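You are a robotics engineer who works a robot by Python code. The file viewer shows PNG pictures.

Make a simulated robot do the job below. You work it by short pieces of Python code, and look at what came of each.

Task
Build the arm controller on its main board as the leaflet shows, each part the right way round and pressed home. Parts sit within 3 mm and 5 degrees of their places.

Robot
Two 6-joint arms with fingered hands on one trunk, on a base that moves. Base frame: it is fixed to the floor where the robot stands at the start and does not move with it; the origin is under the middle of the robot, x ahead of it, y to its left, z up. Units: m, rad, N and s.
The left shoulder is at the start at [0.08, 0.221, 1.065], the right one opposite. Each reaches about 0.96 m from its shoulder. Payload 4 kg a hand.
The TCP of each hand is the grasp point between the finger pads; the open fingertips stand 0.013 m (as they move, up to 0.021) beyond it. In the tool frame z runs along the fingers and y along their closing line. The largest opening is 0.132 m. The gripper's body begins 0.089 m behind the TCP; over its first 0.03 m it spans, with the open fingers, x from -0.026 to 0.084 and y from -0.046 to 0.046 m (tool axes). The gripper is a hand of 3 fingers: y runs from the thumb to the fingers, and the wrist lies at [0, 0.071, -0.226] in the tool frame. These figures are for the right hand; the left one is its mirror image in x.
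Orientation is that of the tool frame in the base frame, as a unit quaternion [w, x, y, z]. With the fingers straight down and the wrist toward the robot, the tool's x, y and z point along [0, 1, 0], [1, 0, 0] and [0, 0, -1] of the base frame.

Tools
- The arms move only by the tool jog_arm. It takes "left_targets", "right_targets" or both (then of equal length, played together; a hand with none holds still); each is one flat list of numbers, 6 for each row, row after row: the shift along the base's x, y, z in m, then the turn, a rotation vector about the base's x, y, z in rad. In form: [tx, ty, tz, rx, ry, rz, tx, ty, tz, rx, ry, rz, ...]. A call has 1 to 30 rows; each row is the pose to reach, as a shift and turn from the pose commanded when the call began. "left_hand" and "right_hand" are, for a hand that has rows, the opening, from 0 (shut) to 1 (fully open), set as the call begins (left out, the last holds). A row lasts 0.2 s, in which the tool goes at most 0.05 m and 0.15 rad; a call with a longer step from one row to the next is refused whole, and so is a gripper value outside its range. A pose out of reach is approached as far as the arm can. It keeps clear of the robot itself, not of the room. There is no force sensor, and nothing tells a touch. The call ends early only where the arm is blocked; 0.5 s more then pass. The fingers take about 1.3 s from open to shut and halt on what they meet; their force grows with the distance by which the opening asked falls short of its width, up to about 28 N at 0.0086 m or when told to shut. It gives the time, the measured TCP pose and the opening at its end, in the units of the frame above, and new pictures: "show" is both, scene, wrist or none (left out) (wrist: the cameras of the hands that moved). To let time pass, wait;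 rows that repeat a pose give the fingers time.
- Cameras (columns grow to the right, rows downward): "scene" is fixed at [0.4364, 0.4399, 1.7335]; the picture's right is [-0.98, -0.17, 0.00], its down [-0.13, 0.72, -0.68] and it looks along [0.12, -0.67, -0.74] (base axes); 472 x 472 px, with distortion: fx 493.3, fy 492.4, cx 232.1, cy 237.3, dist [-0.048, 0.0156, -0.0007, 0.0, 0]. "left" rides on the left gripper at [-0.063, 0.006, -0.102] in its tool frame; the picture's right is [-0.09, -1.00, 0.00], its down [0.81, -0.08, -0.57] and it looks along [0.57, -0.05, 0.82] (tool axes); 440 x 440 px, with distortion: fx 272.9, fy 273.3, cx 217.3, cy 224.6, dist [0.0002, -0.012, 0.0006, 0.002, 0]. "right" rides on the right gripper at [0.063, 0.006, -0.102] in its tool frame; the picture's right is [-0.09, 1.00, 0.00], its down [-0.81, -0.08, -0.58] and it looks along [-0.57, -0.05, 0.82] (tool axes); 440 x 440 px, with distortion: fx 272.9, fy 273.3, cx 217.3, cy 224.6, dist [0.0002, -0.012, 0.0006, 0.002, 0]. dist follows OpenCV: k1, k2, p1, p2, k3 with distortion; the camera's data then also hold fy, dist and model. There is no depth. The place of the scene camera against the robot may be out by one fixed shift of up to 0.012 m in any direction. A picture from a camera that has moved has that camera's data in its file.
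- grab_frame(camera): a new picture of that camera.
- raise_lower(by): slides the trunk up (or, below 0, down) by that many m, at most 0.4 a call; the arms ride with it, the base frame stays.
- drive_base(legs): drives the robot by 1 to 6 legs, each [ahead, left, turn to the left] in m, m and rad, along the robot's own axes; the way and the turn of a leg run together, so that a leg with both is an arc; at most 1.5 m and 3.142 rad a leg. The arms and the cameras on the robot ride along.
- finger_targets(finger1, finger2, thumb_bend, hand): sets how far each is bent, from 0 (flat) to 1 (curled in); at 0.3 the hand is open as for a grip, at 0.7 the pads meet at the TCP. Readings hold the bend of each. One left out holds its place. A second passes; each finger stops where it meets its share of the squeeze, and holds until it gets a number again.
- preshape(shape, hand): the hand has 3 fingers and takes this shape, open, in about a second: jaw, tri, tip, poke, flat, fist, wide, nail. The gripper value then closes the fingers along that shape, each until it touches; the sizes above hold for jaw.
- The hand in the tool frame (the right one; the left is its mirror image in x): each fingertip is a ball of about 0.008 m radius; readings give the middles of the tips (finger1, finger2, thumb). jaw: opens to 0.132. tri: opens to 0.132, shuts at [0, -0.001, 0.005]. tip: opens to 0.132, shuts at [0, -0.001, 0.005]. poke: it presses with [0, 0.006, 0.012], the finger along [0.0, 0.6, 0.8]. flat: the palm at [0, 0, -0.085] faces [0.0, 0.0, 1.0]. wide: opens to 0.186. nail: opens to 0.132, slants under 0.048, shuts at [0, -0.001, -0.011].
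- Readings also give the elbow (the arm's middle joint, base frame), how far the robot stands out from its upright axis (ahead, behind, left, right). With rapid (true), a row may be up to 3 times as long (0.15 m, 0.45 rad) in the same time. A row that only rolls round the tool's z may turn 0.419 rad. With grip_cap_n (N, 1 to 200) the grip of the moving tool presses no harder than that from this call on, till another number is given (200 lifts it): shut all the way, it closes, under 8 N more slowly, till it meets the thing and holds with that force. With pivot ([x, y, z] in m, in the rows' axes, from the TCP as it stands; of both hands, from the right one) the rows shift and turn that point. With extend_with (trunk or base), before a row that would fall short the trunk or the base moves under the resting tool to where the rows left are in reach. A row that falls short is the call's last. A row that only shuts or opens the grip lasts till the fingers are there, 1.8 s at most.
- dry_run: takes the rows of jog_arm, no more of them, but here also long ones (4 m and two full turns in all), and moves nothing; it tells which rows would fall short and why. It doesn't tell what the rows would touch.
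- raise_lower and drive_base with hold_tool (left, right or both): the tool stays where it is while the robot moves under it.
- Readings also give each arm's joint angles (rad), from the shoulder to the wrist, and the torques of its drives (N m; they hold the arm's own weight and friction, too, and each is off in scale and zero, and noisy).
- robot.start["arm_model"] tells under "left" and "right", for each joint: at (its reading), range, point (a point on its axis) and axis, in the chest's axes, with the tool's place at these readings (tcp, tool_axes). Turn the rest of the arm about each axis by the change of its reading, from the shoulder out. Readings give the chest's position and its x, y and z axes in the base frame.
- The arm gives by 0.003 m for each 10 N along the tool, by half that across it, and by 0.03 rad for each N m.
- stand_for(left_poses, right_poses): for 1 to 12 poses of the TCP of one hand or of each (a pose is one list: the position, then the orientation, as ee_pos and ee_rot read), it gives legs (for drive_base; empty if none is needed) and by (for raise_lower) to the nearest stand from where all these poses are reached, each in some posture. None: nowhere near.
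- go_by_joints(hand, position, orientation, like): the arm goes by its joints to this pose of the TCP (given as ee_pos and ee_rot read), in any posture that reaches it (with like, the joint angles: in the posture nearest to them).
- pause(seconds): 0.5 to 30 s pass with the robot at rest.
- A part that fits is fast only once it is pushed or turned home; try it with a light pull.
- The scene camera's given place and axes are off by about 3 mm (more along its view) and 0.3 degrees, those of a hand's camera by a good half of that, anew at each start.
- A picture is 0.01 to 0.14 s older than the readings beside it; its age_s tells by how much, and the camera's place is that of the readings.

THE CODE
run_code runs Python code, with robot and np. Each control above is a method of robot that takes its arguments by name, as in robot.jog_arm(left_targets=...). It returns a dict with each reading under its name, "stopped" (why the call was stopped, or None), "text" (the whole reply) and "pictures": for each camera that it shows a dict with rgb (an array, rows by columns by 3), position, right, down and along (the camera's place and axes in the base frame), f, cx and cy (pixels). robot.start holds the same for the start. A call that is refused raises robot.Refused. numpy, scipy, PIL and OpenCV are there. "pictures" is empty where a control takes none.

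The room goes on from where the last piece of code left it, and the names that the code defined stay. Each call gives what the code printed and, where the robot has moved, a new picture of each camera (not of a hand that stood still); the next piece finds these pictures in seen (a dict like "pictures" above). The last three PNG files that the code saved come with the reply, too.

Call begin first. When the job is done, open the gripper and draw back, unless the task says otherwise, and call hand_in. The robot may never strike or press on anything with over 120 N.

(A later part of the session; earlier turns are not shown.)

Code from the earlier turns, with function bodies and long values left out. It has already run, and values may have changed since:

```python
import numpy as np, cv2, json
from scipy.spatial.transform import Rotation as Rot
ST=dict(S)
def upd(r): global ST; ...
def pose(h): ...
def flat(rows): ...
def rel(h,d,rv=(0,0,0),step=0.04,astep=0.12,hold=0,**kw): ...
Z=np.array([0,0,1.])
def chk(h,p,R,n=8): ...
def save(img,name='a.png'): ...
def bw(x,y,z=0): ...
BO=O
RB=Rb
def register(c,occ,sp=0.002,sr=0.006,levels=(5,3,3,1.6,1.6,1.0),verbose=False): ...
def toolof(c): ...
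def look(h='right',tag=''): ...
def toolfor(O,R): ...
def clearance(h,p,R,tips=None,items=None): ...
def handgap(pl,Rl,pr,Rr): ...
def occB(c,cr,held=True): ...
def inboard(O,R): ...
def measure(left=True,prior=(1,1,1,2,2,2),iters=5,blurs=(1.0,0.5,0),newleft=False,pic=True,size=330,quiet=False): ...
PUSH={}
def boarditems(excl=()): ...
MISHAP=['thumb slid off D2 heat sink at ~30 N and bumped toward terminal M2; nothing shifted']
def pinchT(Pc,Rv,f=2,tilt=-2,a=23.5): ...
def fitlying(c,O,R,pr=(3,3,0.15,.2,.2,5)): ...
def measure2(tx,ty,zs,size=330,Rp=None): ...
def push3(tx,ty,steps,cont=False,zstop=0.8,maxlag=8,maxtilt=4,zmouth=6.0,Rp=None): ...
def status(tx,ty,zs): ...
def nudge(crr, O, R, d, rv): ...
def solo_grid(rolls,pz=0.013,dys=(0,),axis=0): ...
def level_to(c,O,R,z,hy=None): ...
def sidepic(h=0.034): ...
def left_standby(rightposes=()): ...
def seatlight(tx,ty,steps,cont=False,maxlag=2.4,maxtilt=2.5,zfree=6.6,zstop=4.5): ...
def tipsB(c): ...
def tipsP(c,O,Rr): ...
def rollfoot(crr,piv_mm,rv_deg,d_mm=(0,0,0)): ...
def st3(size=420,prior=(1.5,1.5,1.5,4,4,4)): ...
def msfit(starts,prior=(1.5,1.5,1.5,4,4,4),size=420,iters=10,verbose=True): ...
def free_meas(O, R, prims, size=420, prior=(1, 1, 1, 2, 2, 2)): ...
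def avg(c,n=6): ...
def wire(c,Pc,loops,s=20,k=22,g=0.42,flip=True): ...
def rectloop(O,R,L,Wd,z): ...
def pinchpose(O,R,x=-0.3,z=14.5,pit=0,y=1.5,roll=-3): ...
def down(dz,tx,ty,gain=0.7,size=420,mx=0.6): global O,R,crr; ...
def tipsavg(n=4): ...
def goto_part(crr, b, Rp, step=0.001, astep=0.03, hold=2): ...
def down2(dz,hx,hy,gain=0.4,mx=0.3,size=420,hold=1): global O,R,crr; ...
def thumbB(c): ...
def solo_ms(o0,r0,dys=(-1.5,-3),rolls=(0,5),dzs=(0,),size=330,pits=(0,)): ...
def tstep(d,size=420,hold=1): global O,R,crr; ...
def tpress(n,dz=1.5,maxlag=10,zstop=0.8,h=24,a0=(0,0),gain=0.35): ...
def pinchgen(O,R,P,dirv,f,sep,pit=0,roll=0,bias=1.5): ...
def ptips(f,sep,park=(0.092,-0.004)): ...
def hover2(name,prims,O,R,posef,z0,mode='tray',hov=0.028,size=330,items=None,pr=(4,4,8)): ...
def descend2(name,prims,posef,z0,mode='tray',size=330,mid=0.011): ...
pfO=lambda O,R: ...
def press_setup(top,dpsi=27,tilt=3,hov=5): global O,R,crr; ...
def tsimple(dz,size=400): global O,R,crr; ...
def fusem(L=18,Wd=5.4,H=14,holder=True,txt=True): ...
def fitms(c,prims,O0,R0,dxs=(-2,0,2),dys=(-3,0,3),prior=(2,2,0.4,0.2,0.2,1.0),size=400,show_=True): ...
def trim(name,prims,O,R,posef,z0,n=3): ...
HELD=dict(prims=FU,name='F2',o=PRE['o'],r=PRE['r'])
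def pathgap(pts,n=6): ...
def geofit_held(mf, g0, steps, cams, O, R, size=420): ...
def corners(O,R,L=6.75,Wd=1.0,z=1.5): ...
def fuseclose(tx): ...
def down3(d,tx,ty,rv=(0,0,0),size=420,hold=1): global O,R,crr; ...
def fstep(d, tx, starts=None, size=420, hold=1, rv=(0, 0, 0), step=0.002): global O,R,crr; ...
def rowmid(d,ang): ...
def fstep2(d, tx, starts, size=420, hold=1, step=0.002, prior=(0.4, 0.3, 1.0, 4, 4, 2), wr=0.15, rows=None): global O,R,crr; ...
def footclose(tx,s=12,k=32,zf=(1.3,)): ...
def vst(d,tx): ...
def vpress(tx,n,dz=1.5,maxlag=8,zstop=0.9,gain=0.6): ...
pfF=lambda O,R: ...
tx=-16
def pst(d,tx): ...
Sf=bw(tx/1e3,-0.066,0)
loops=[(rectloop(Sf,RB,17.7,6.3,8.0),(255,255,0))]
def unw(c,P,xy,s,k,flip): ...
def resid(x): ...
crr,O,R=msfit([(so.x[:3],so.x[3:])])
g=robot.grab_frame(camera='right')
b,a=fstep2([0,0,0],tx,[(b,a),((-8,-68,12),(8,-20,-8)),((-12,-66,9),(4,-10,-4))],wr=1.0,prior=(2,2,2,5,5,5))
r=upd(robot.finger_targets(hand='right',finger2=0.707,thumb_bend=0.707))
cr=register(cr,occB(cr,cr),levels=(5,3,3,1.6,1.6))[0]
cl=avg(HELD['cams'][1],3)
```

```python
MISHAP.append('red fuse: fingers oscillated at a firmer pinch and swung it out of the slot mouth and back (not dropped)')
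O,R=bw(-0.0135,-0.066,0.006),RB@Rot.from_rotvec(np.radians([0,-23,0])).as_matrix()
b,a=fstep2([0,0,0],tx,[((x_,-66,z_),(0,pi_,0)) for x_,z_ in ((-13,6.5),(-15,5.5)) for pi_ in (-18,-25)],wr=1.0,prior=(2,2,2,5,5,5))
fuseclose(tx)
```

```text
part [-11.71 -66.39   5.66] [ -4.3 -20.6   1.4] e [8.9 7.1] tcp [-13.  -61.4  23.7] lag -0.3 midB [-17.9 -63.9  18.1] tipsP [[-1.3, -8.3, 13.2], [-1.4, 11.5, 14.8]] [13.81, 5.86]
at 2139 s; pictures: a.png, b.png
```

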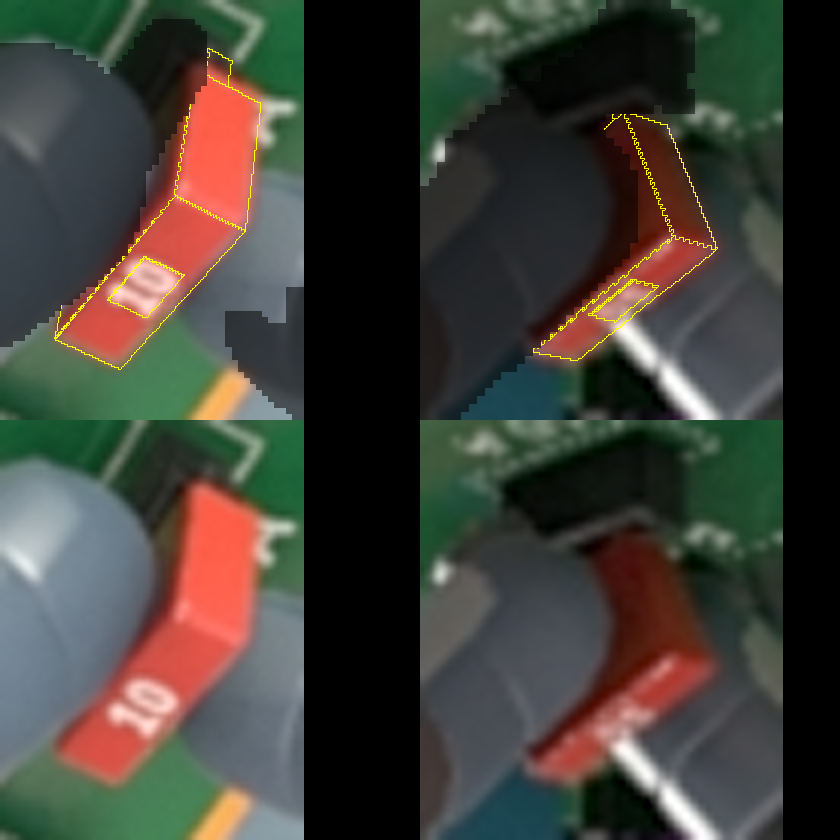

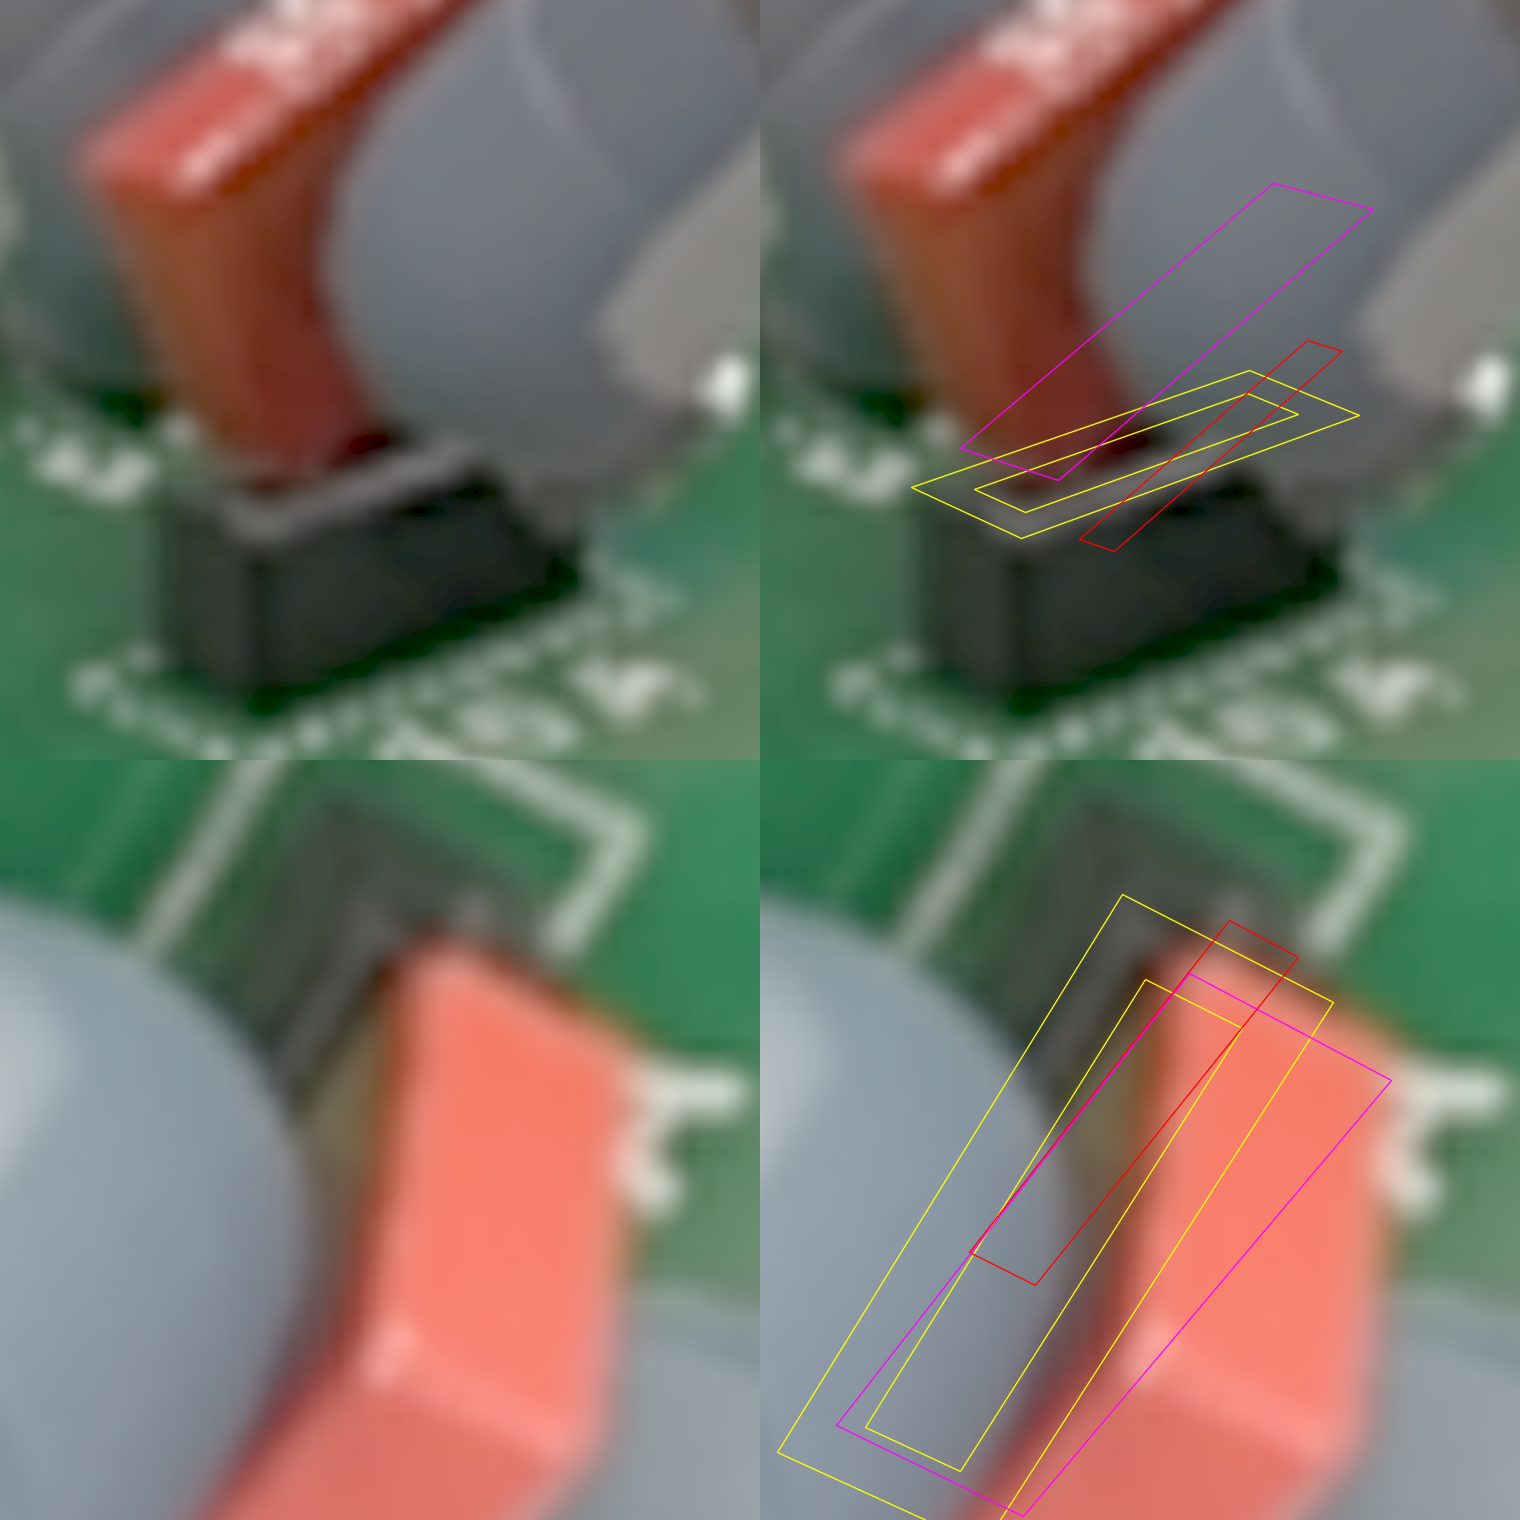

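```python
Rp=Rot.from_rotvec(np.radians([-2,-20,1])).as_matrix()
r=goto_part(crr,(-15.3,-66.1,6.0),Rp); print(r['stopped'])
crr,O,R=measure(True,iters=1,blurs=(0.7,),quiet=True,pic=False); PUSH['cmd']=(RB.T@(toolof(crr)[0]-BO)*1000)[2]
b,a=fstep2([0,0,0],tx,[((-15.3,-66,5.9),(ro,pi_,0)) for ro in (-3,2) for pi_ in (-15,-21,-26)],wr=1.0,prior=(1.5,1.5,1.5,4,4,4))
```

```text
None
part [-13.94 -66.29   6.23] [ -1.5 -24.5   1.5] e [8.  6.7] tcp [-16.3 -62.1  24.1] lag -0.0 midB [-20.8 -65.6  19.3] tipsP [[-0.7, -9.6, 15.2], [-0.8, 10.4, 14.3]] [13.56, 6.04]
at 2140 s; pictures: scene, right, a.png
```

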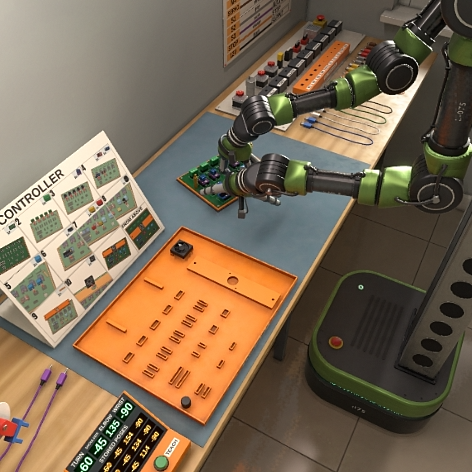

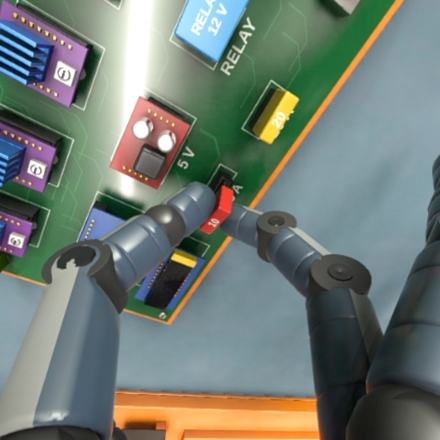

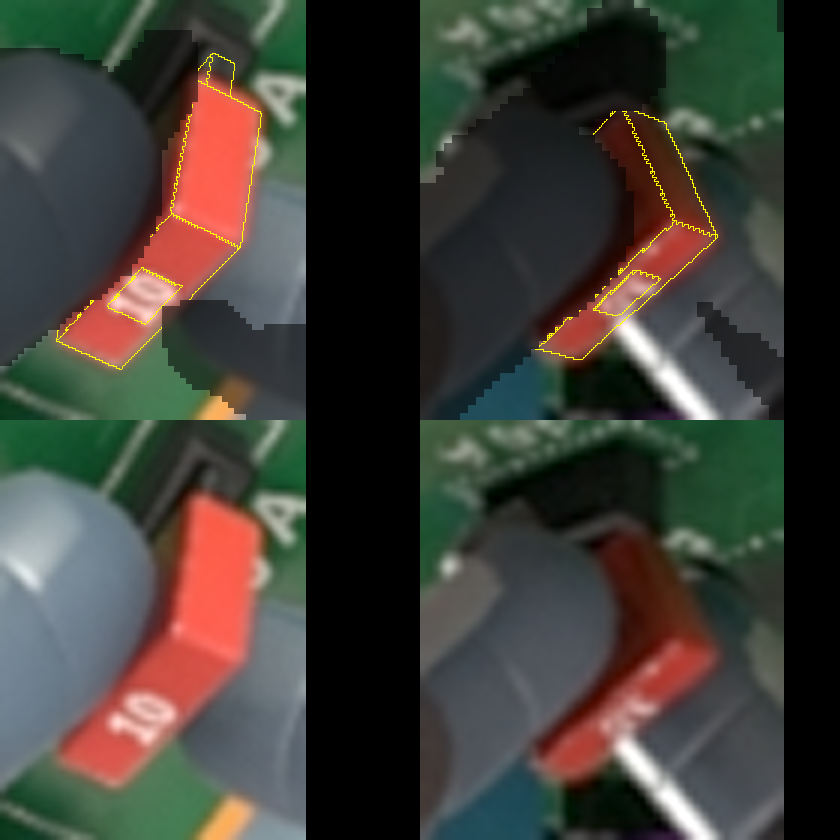

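```python
Rp=Rot.from_rotvec(np.radians([0,-7,0])).as_matrix()
pn,Rn=toolfor(bw(-0.016,-0.066,0.0057),RB@Rp)
print(chk('right',pn,Rn)[0],clearance('right',pn,Rn,tips=ptips(2,17)),clearance('right',pn,Rn,tips=ptips(2,17),items=[it for it in boarditems([]) if it[0]!='fix']),handgap(*pose('left'),pn,Rn))
print([np.round(RB.T@(pn+Rn@np.array(t)-BO)*1000,1) for t in ST['right_fingertips']])
r=rel('right',[0,0,0.003],step=0.0015,hold=0)
crr,O,R=measure(True,iters=4,blurs=(1,0.5,0),quiet=True,pic=False); print(inboard(O,R))
r=goto_part(crr,(-16.0,-66.0,9.5),Rp); print(r['stopped'])
crr,O,R=measure(True,prior=(1.5,1.5,1.5,4,4,4),iters=8,blurs=(1.5,1,0.5,0),size=420)
```

```text
0.39 (4.9, 'fix:sF1', 9) (7.1, 'buck:pcb', 14) 60.8
[array([  50.3, -130.6,   15.9]), array([-18.6, -75.6,  20.7]), array([-18.6, -55.6,  19.8])]
(array([-14.9472, -66.6843,   6.3745]), array([ -2.0062, -21.8178,   1.6076]))
None
part [-14.79 -66.09  10.07] [ -0.76 -10.16  -0.06] tcp [-11.9  -62.54  30.59] slip [-0.1 -0.7 -0.7 -2.4  2.5 -0.1] ncc [0.87 0.78] w 0.0876
at 2143 s; pictures: scene, right, a.png
```

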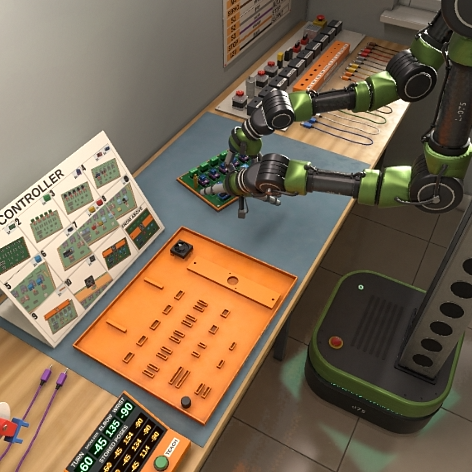

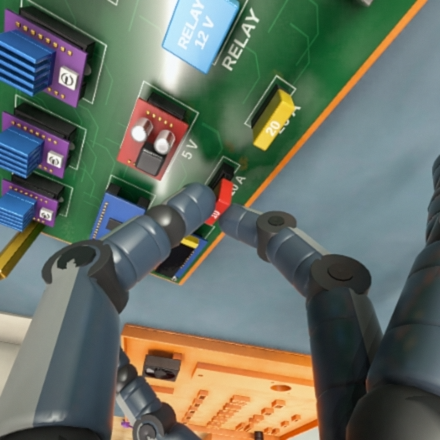

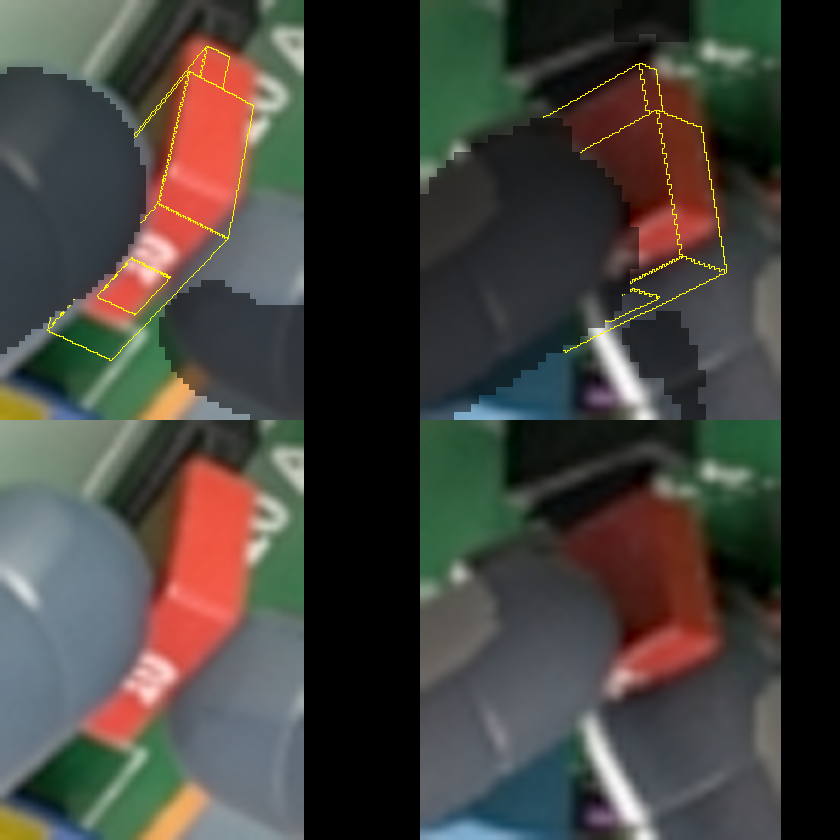

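```python
PUSH['cmd']=(RB.T@(toolof(crr)[0]-BO)*1000)[2]
O,R=bw(-0.0155,-0.066,0.0063),RB@Rot.from_rotvec(np.radians([0,-12,0])).as_matrix()
b,a=fstep2([0,0,0],tx,[((-15.5,-66,6.3),(ro,pi_,0)) for ro in (-3,2) for pi_ in (-8,-14)],wr=1.0,prior=(1.5,1.5,1.5,4,4,4))
fuseclose(tx)
```

```text
part [-14.38 -65.63   6.15] [  1.8 -10.4  -0. ] e [7.6 4.3] tcp [-11.9 -62.5  30.6] lag -0.0 midB [-17.6 -65.8  27. ] tipsP [[0.7, -9.5, 21.8], [0.6, 10.5, 20.4]] [10.97, 5.89]
at 2143 s; pictures: a.png, b.png
```

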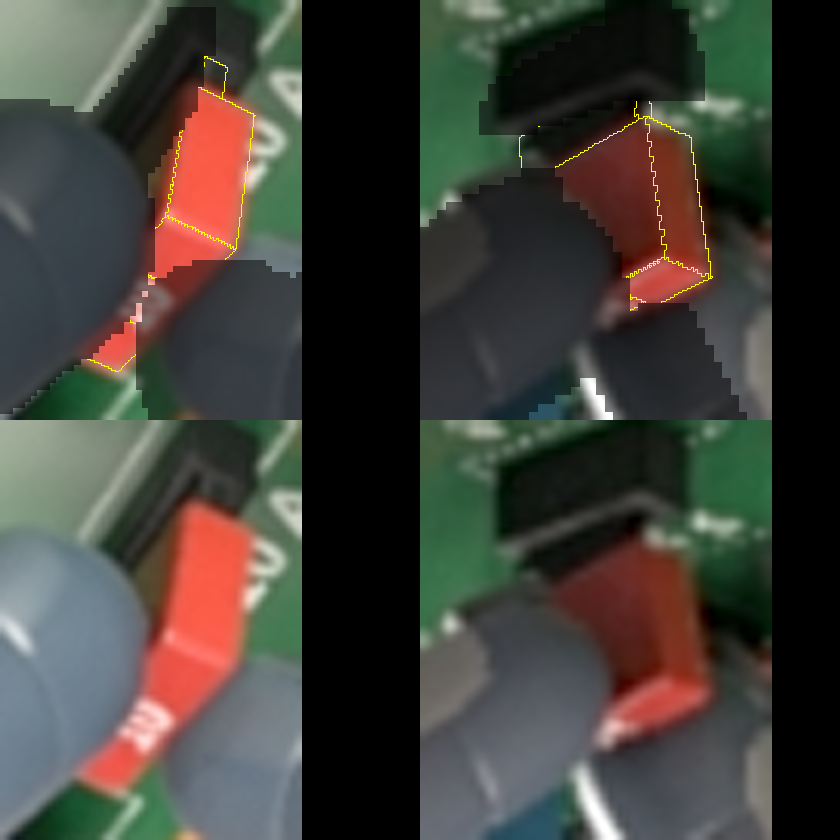

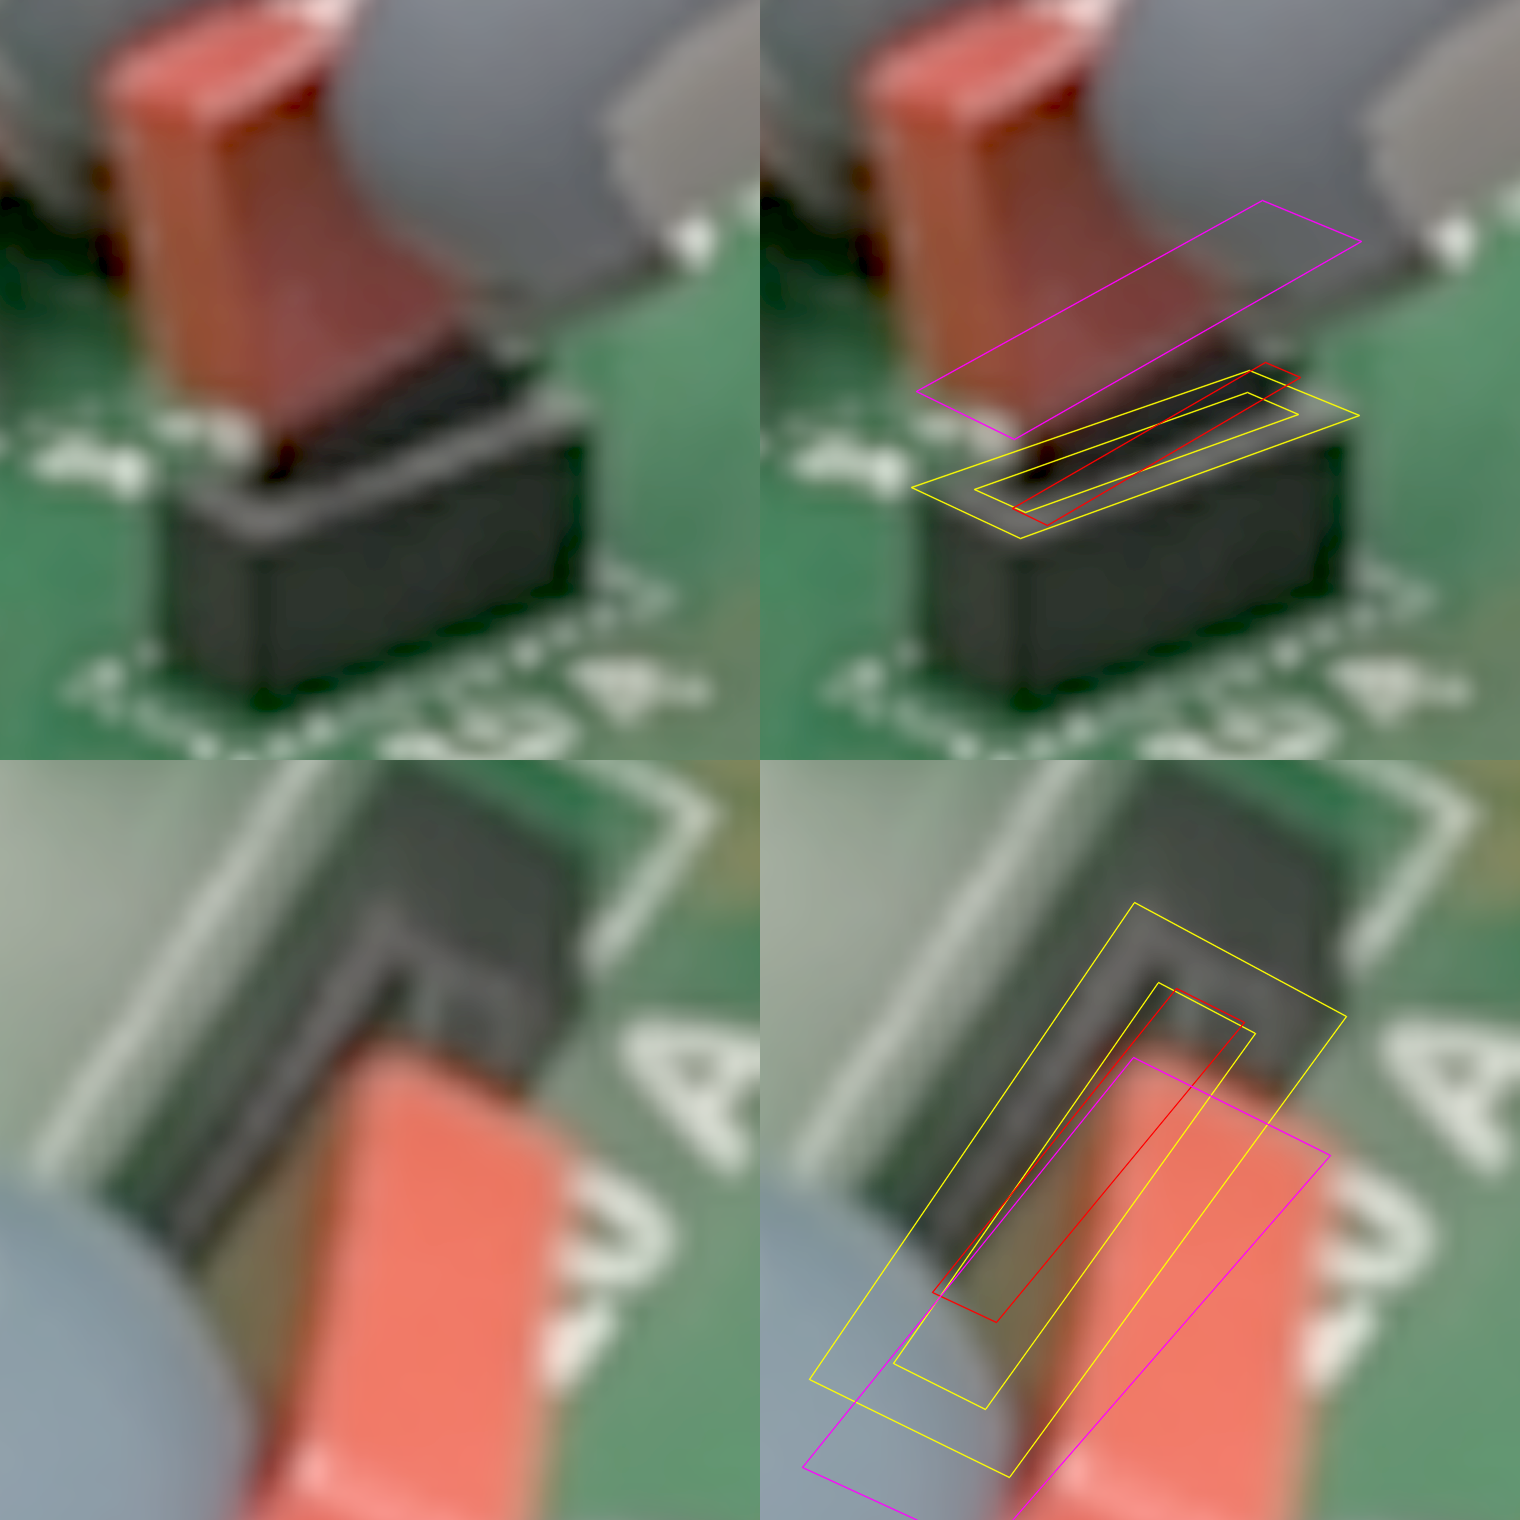

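```python
def pst2(d,tx,wr=0.7):
    b,a=inboard(O,R); a2=a+np.array([-np.degrees(d[1]/22),np.degrees(d[0]/22),0])
    st=[(b,a),(b,a2),((tx,-66,b[2]),a2),(b+np.array(d)*[1,1,0],a),((tx,-66,b[2]+min(d[2],0)),(0,0,0))]
    return fstep2(d,tx,st,step=0.001,wr=wr,prior=(1,1,1.2,4,4,3))
b,a=pst2([1.8,0.5,-0.3],tx)
```

```text
part [-14.46 -66.     6.29] [-0.8 -6.4  1.1] e [7.9 3.6] tcp [-10.2 -61.9  30.1] lag -0.2 midB [-15.8 -65.2  26.6] tipsP [[0.7, -9.4, 20.6], [1.1, 10.6, 20.0]] [10.77, 6.32]
at 2144 s; pictures: scene, a.png
```

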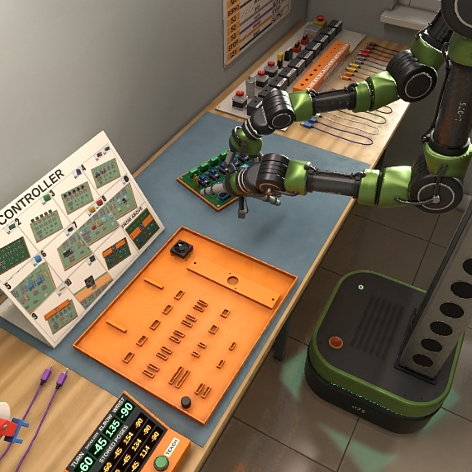

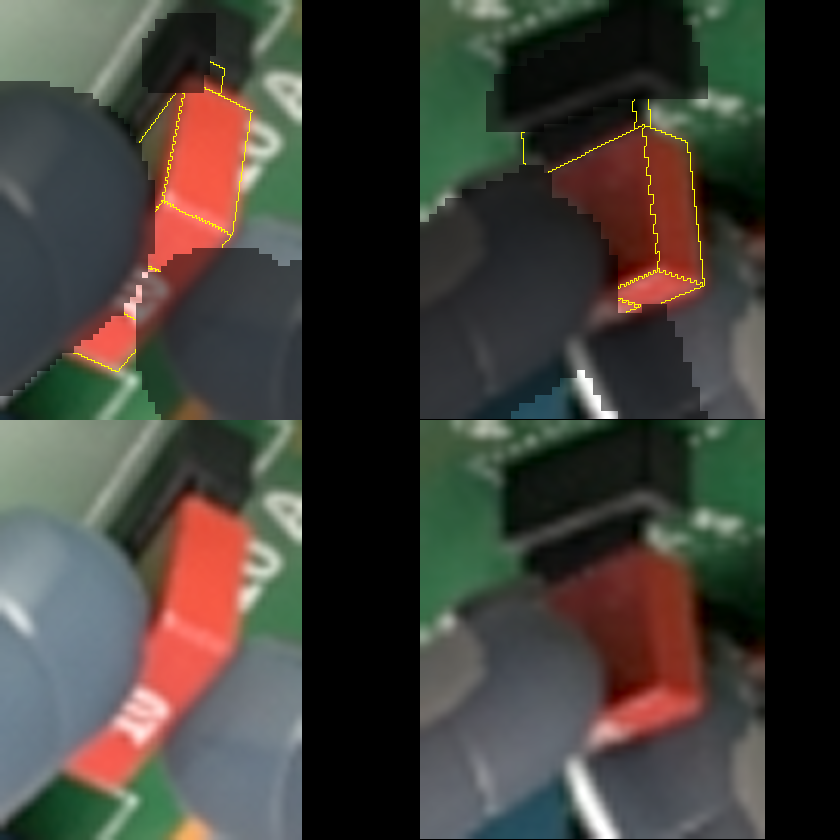

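```python
b,a=pst2([2.0,0,0],tx)
footclose(tx,18,21,zf=(0.3,))
```

```text
part [-14.91 -66.08   6.25] [-0.8 -1.8  1. ] e [7.5 3.4] tcp [ -8.7 -61.9  30.4] lag 0.1 midB [-14.3 -65.1  26.9] tipsP [[1.0, -9.4, 20.9], [1.4, 10.6, 20.3]] [10.69, 6.2]
at 2145 s; pictures: scene, a.png, b.png
```

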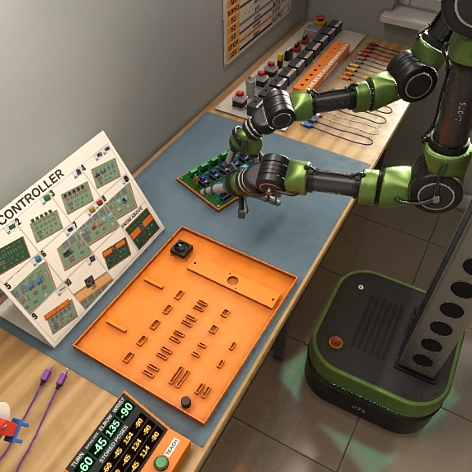

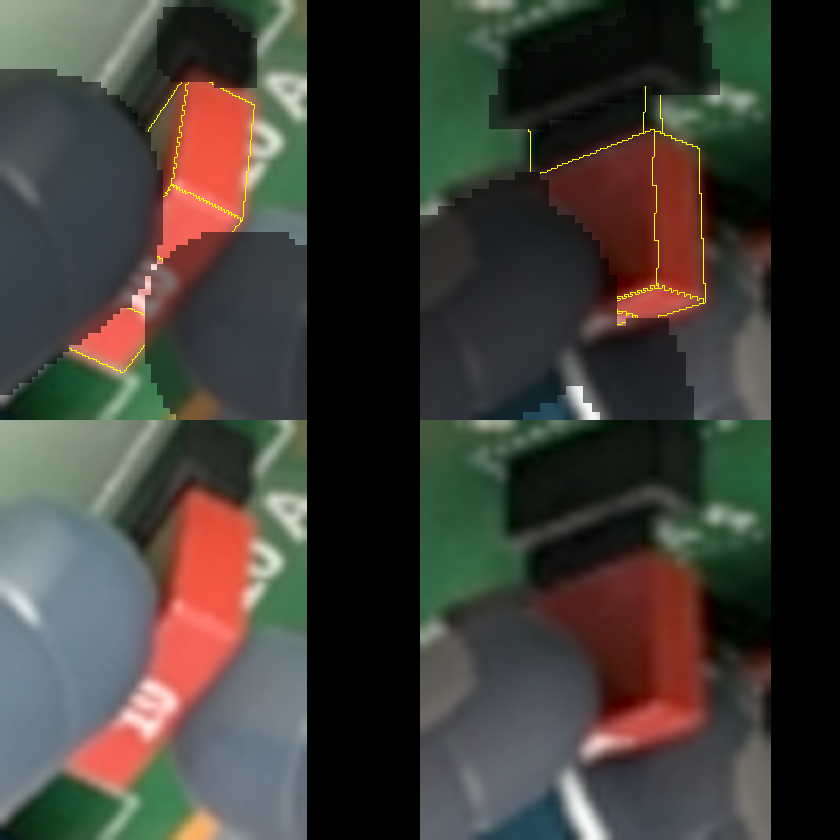

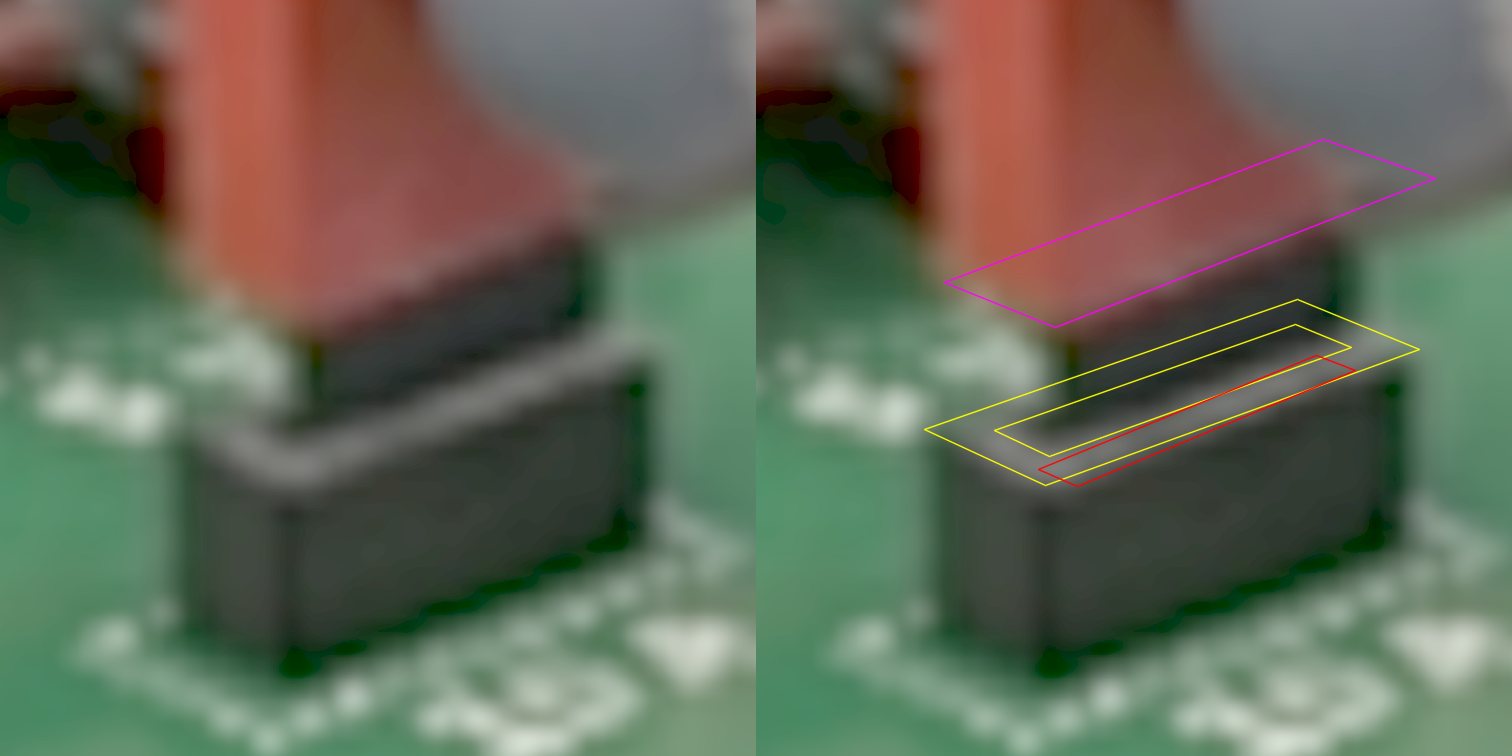

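```python
def aboutmid(d,rv,n=6,hold=1):
    p0,R0=toolof(crr); mid=bw(*(tipsB(crr)[1:].mean(0)/1e3)); rows=[]
    for i in range(1,n+1):
        s=i/n; rr=RB@np.radians(rv)*s; Q=Rot.from_rotvec(rr).as_matrix(); rows.append(np.r_[mid+RB@np.array(d)*1e-3*s+Q@(p0-mid)-p0,rr])
    r=upd(robot.jog_arm(right_targets=flat(rows+[rows[-1]]*hold))); PUSH['cmd']+=rows[-1][2]*1e3; return r
print(np.round(RB.T@toolof(crr)[1],3))
r=aboutmid([0,0,0.5],[0,-10,0],n=8); print(r['stopped'])
b,a=pst2([0,0,0],tx)
```

```text
[[ 0.806  0.571 -0.153]
 [ 0.577 -0.817 -0.011]
 [-0.131 -0.08  -0.988]]
None
part [-14.69 -65.99   6.56] [ 0.3 -4.1  1.2] e [7.4 3.5] tcp [ -9.2 -62.1  32. ] lag 0.2 midB [-14.2 -65.3  27.5] tipsP [[1.7, -9.2, 21.3], [2.3, 10.8, 20.5]] [12.58, 5.62]
at 2147 s; pictures: scene, right, a.png
```

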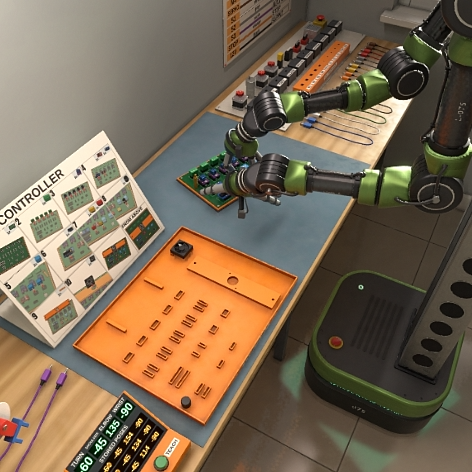

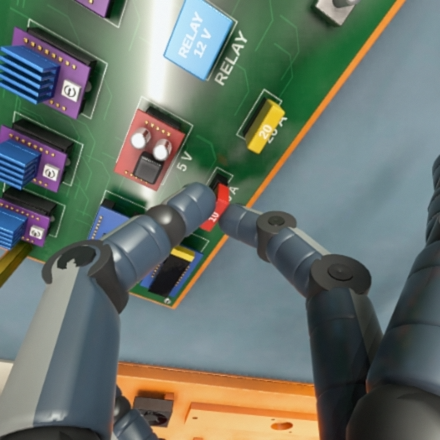

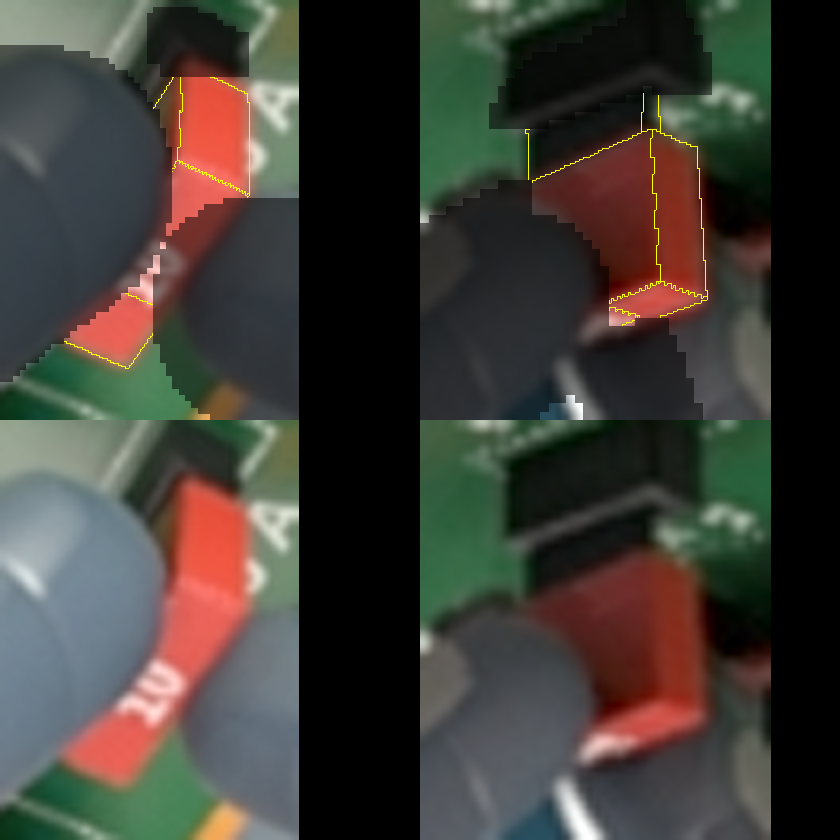

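```python
b,a=pst2([0.5,0,-1.6],tx)
```

```text
part [-14.92 -65.99   6.59] [-0.3 -2.4  0.9] e [7.2 3.7] tcp [ -8.7 -61.8  29.9] lag -0.2 midB [-13.7 -65.   25.5] tipsP [[1.8, -9.2, 19.1], [2.3, 10.8, 18.5]] [12.8, 5.81]
at 2147 s; pictures: scene, a.png
```

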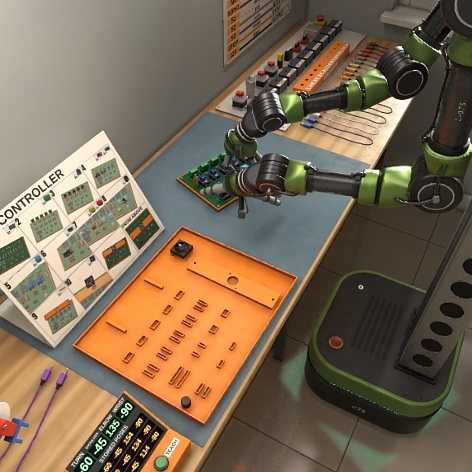

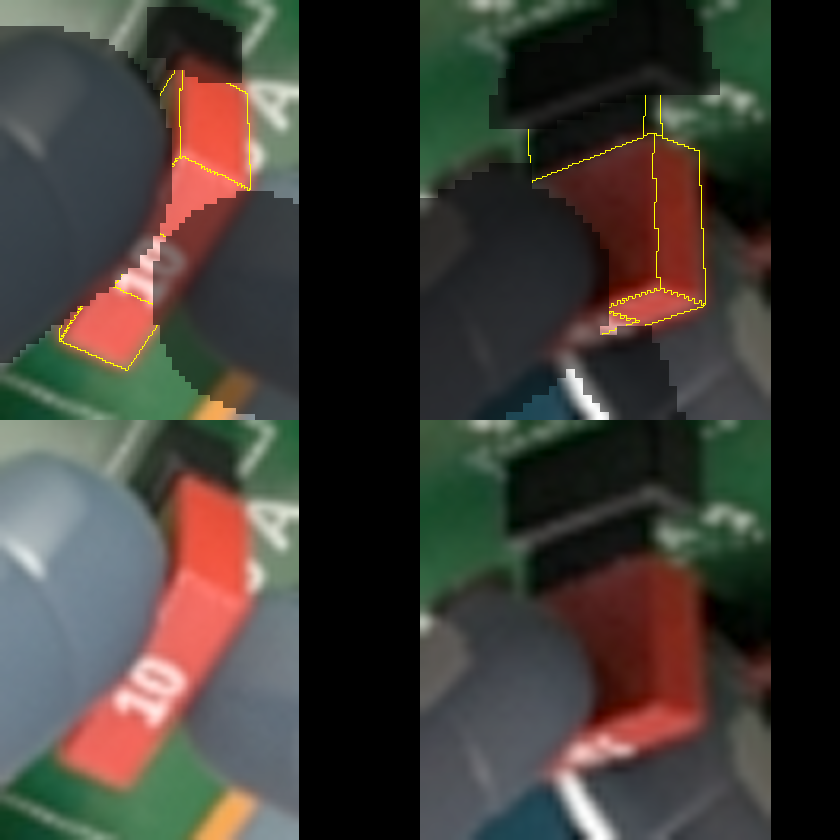

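```python
r=aboutmid([-1.2,0,0.6],[0,5,0],n=6); b,a=pst2([0,0,0],tx)
footclose(tx,18,21,zf=(1.3,))
```

```text
part [-14.46 -65.89   6.79] [ 0.8 -8.5  1. ] e [8.3 4.1] tcp [ -9.8 -62.2  30.2] lag -0.1 midB [-15.1 -65.4  26.1] tipsP [[2.0, -9.2, 19.8], [2.4, 10.7, 18.7]] [11.93, 5.69]
at 2149 s; pictures: scene, right, a.png, b.png
```

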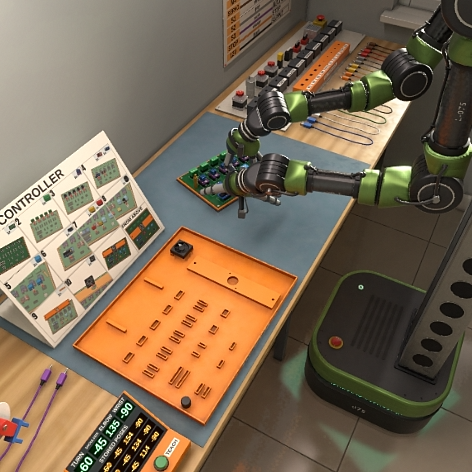

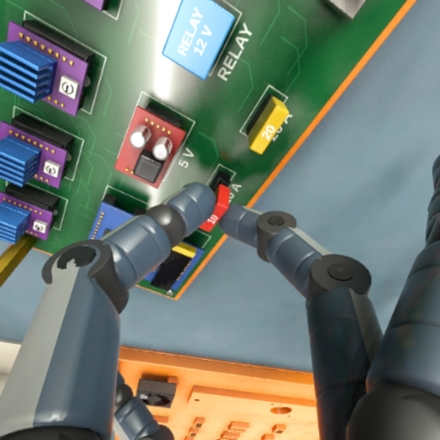

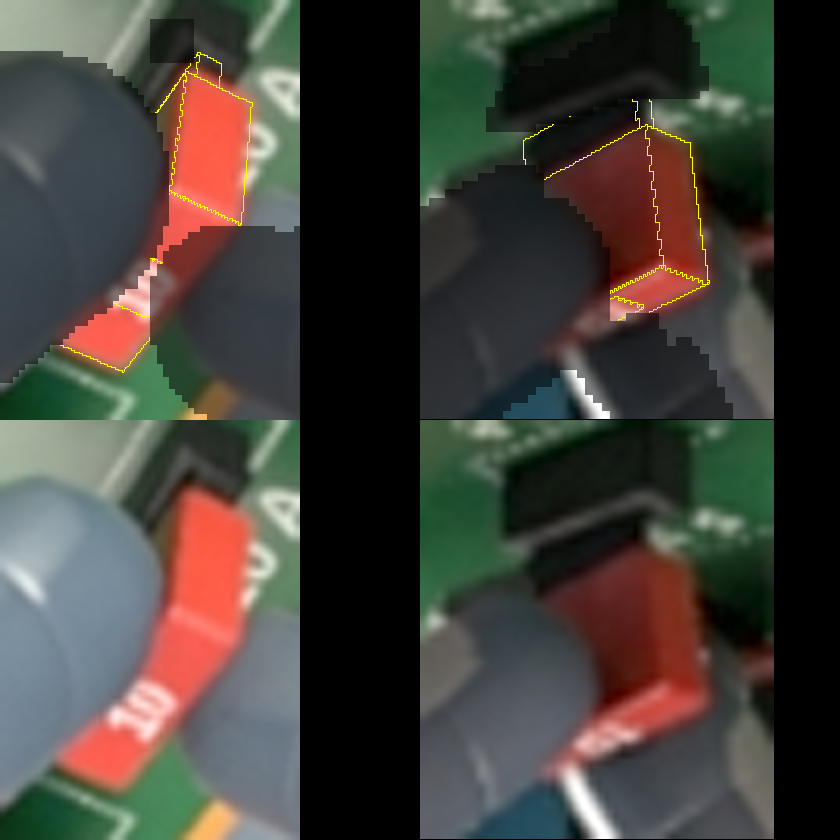

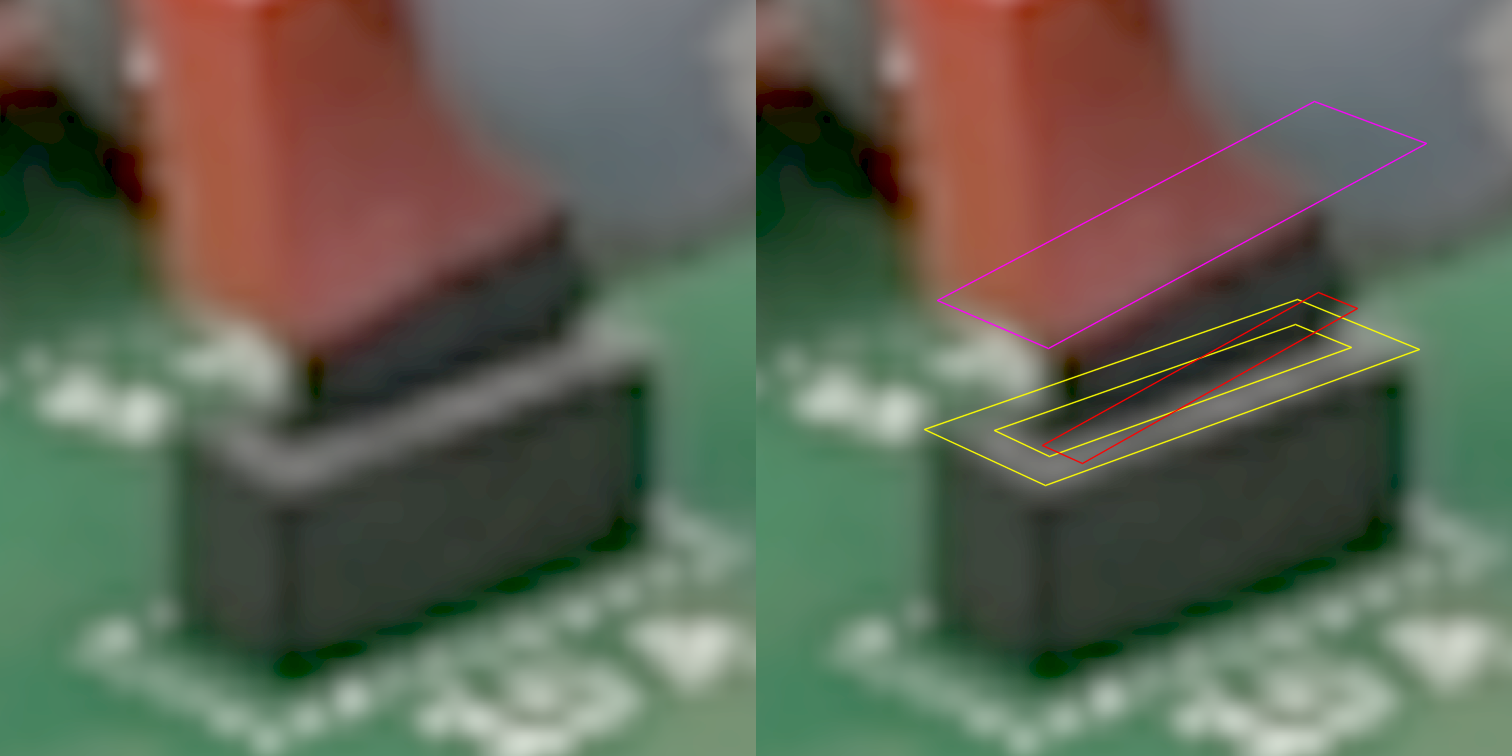

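```python
r=aboutmid([2.2,0,0],[0,-3,0],n=3,hold=0)
r=upd(robot.finger_targets(hand='right',finger2=0.703,thumb_bend=0.703)); print(r['right_fingertips'],r['right_bend'])
b,a=pst2([0,0,3.0],tx)
```

```text
[[0.0122, 0.0924, -0.0038], [-0.0118, 0.0078, 0.0041], [-0.0001, -0.0084, 0.0047]] [0.12, 0.7, 0.7]
part [-14.47 -65.88   6.96] [ 0.9 -4.5  0.4] e [8.  3.7] tcp [ -8.1 -62.1  33. ] lag -0.5 midB [-13.2 -65.4  28.7] tipsP [[2.8, -9.1, 22.1], [3.1, 10.8, 21.0]] [11.81, 6.49]
at 2152 s; pictures: scene, a.png
```

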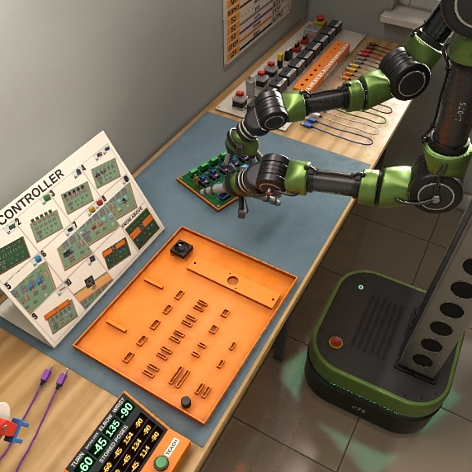

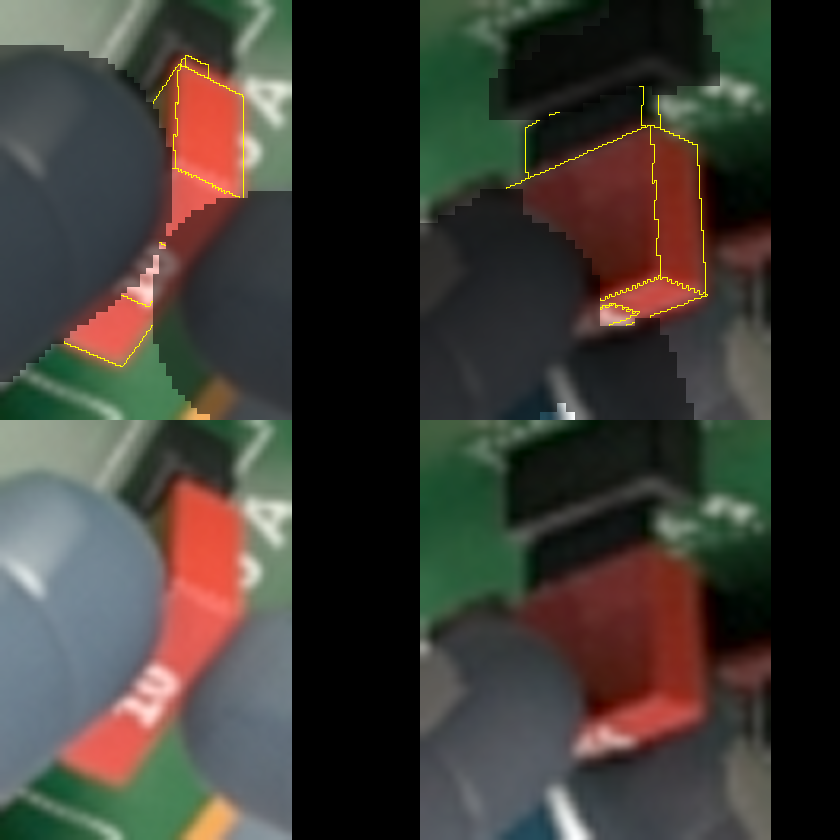

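```python
def footclose2(tx,s=14,k=27):
    Sf=bw(tx/1e3,-0.066,0); cl=avg(HELD['cams'][1],12); cr=avg(HELD['cams'][0],8)
    loops=[(rectloop(Sf,RB,14.3,2.9,8.0),(255,255,0)),(rectloop(Sf,RB,17.7,6.3,8.0),(255,255,0)),(rectloop(O,R,12.8,2.0,1.3),(255,0,0))]
    save(np.vstack([wire(cl,Sf+Z*0.009,loops,s=s,k=k,g=0.45),wire(cr,Sf+Z*0.009+RB[:,0]*0.006,loops,s=s,k=k,g=0.45,flip=False)]),'b.png')
footclose2(tx)
```

```text
at 2152 s; pictures: b.png
```

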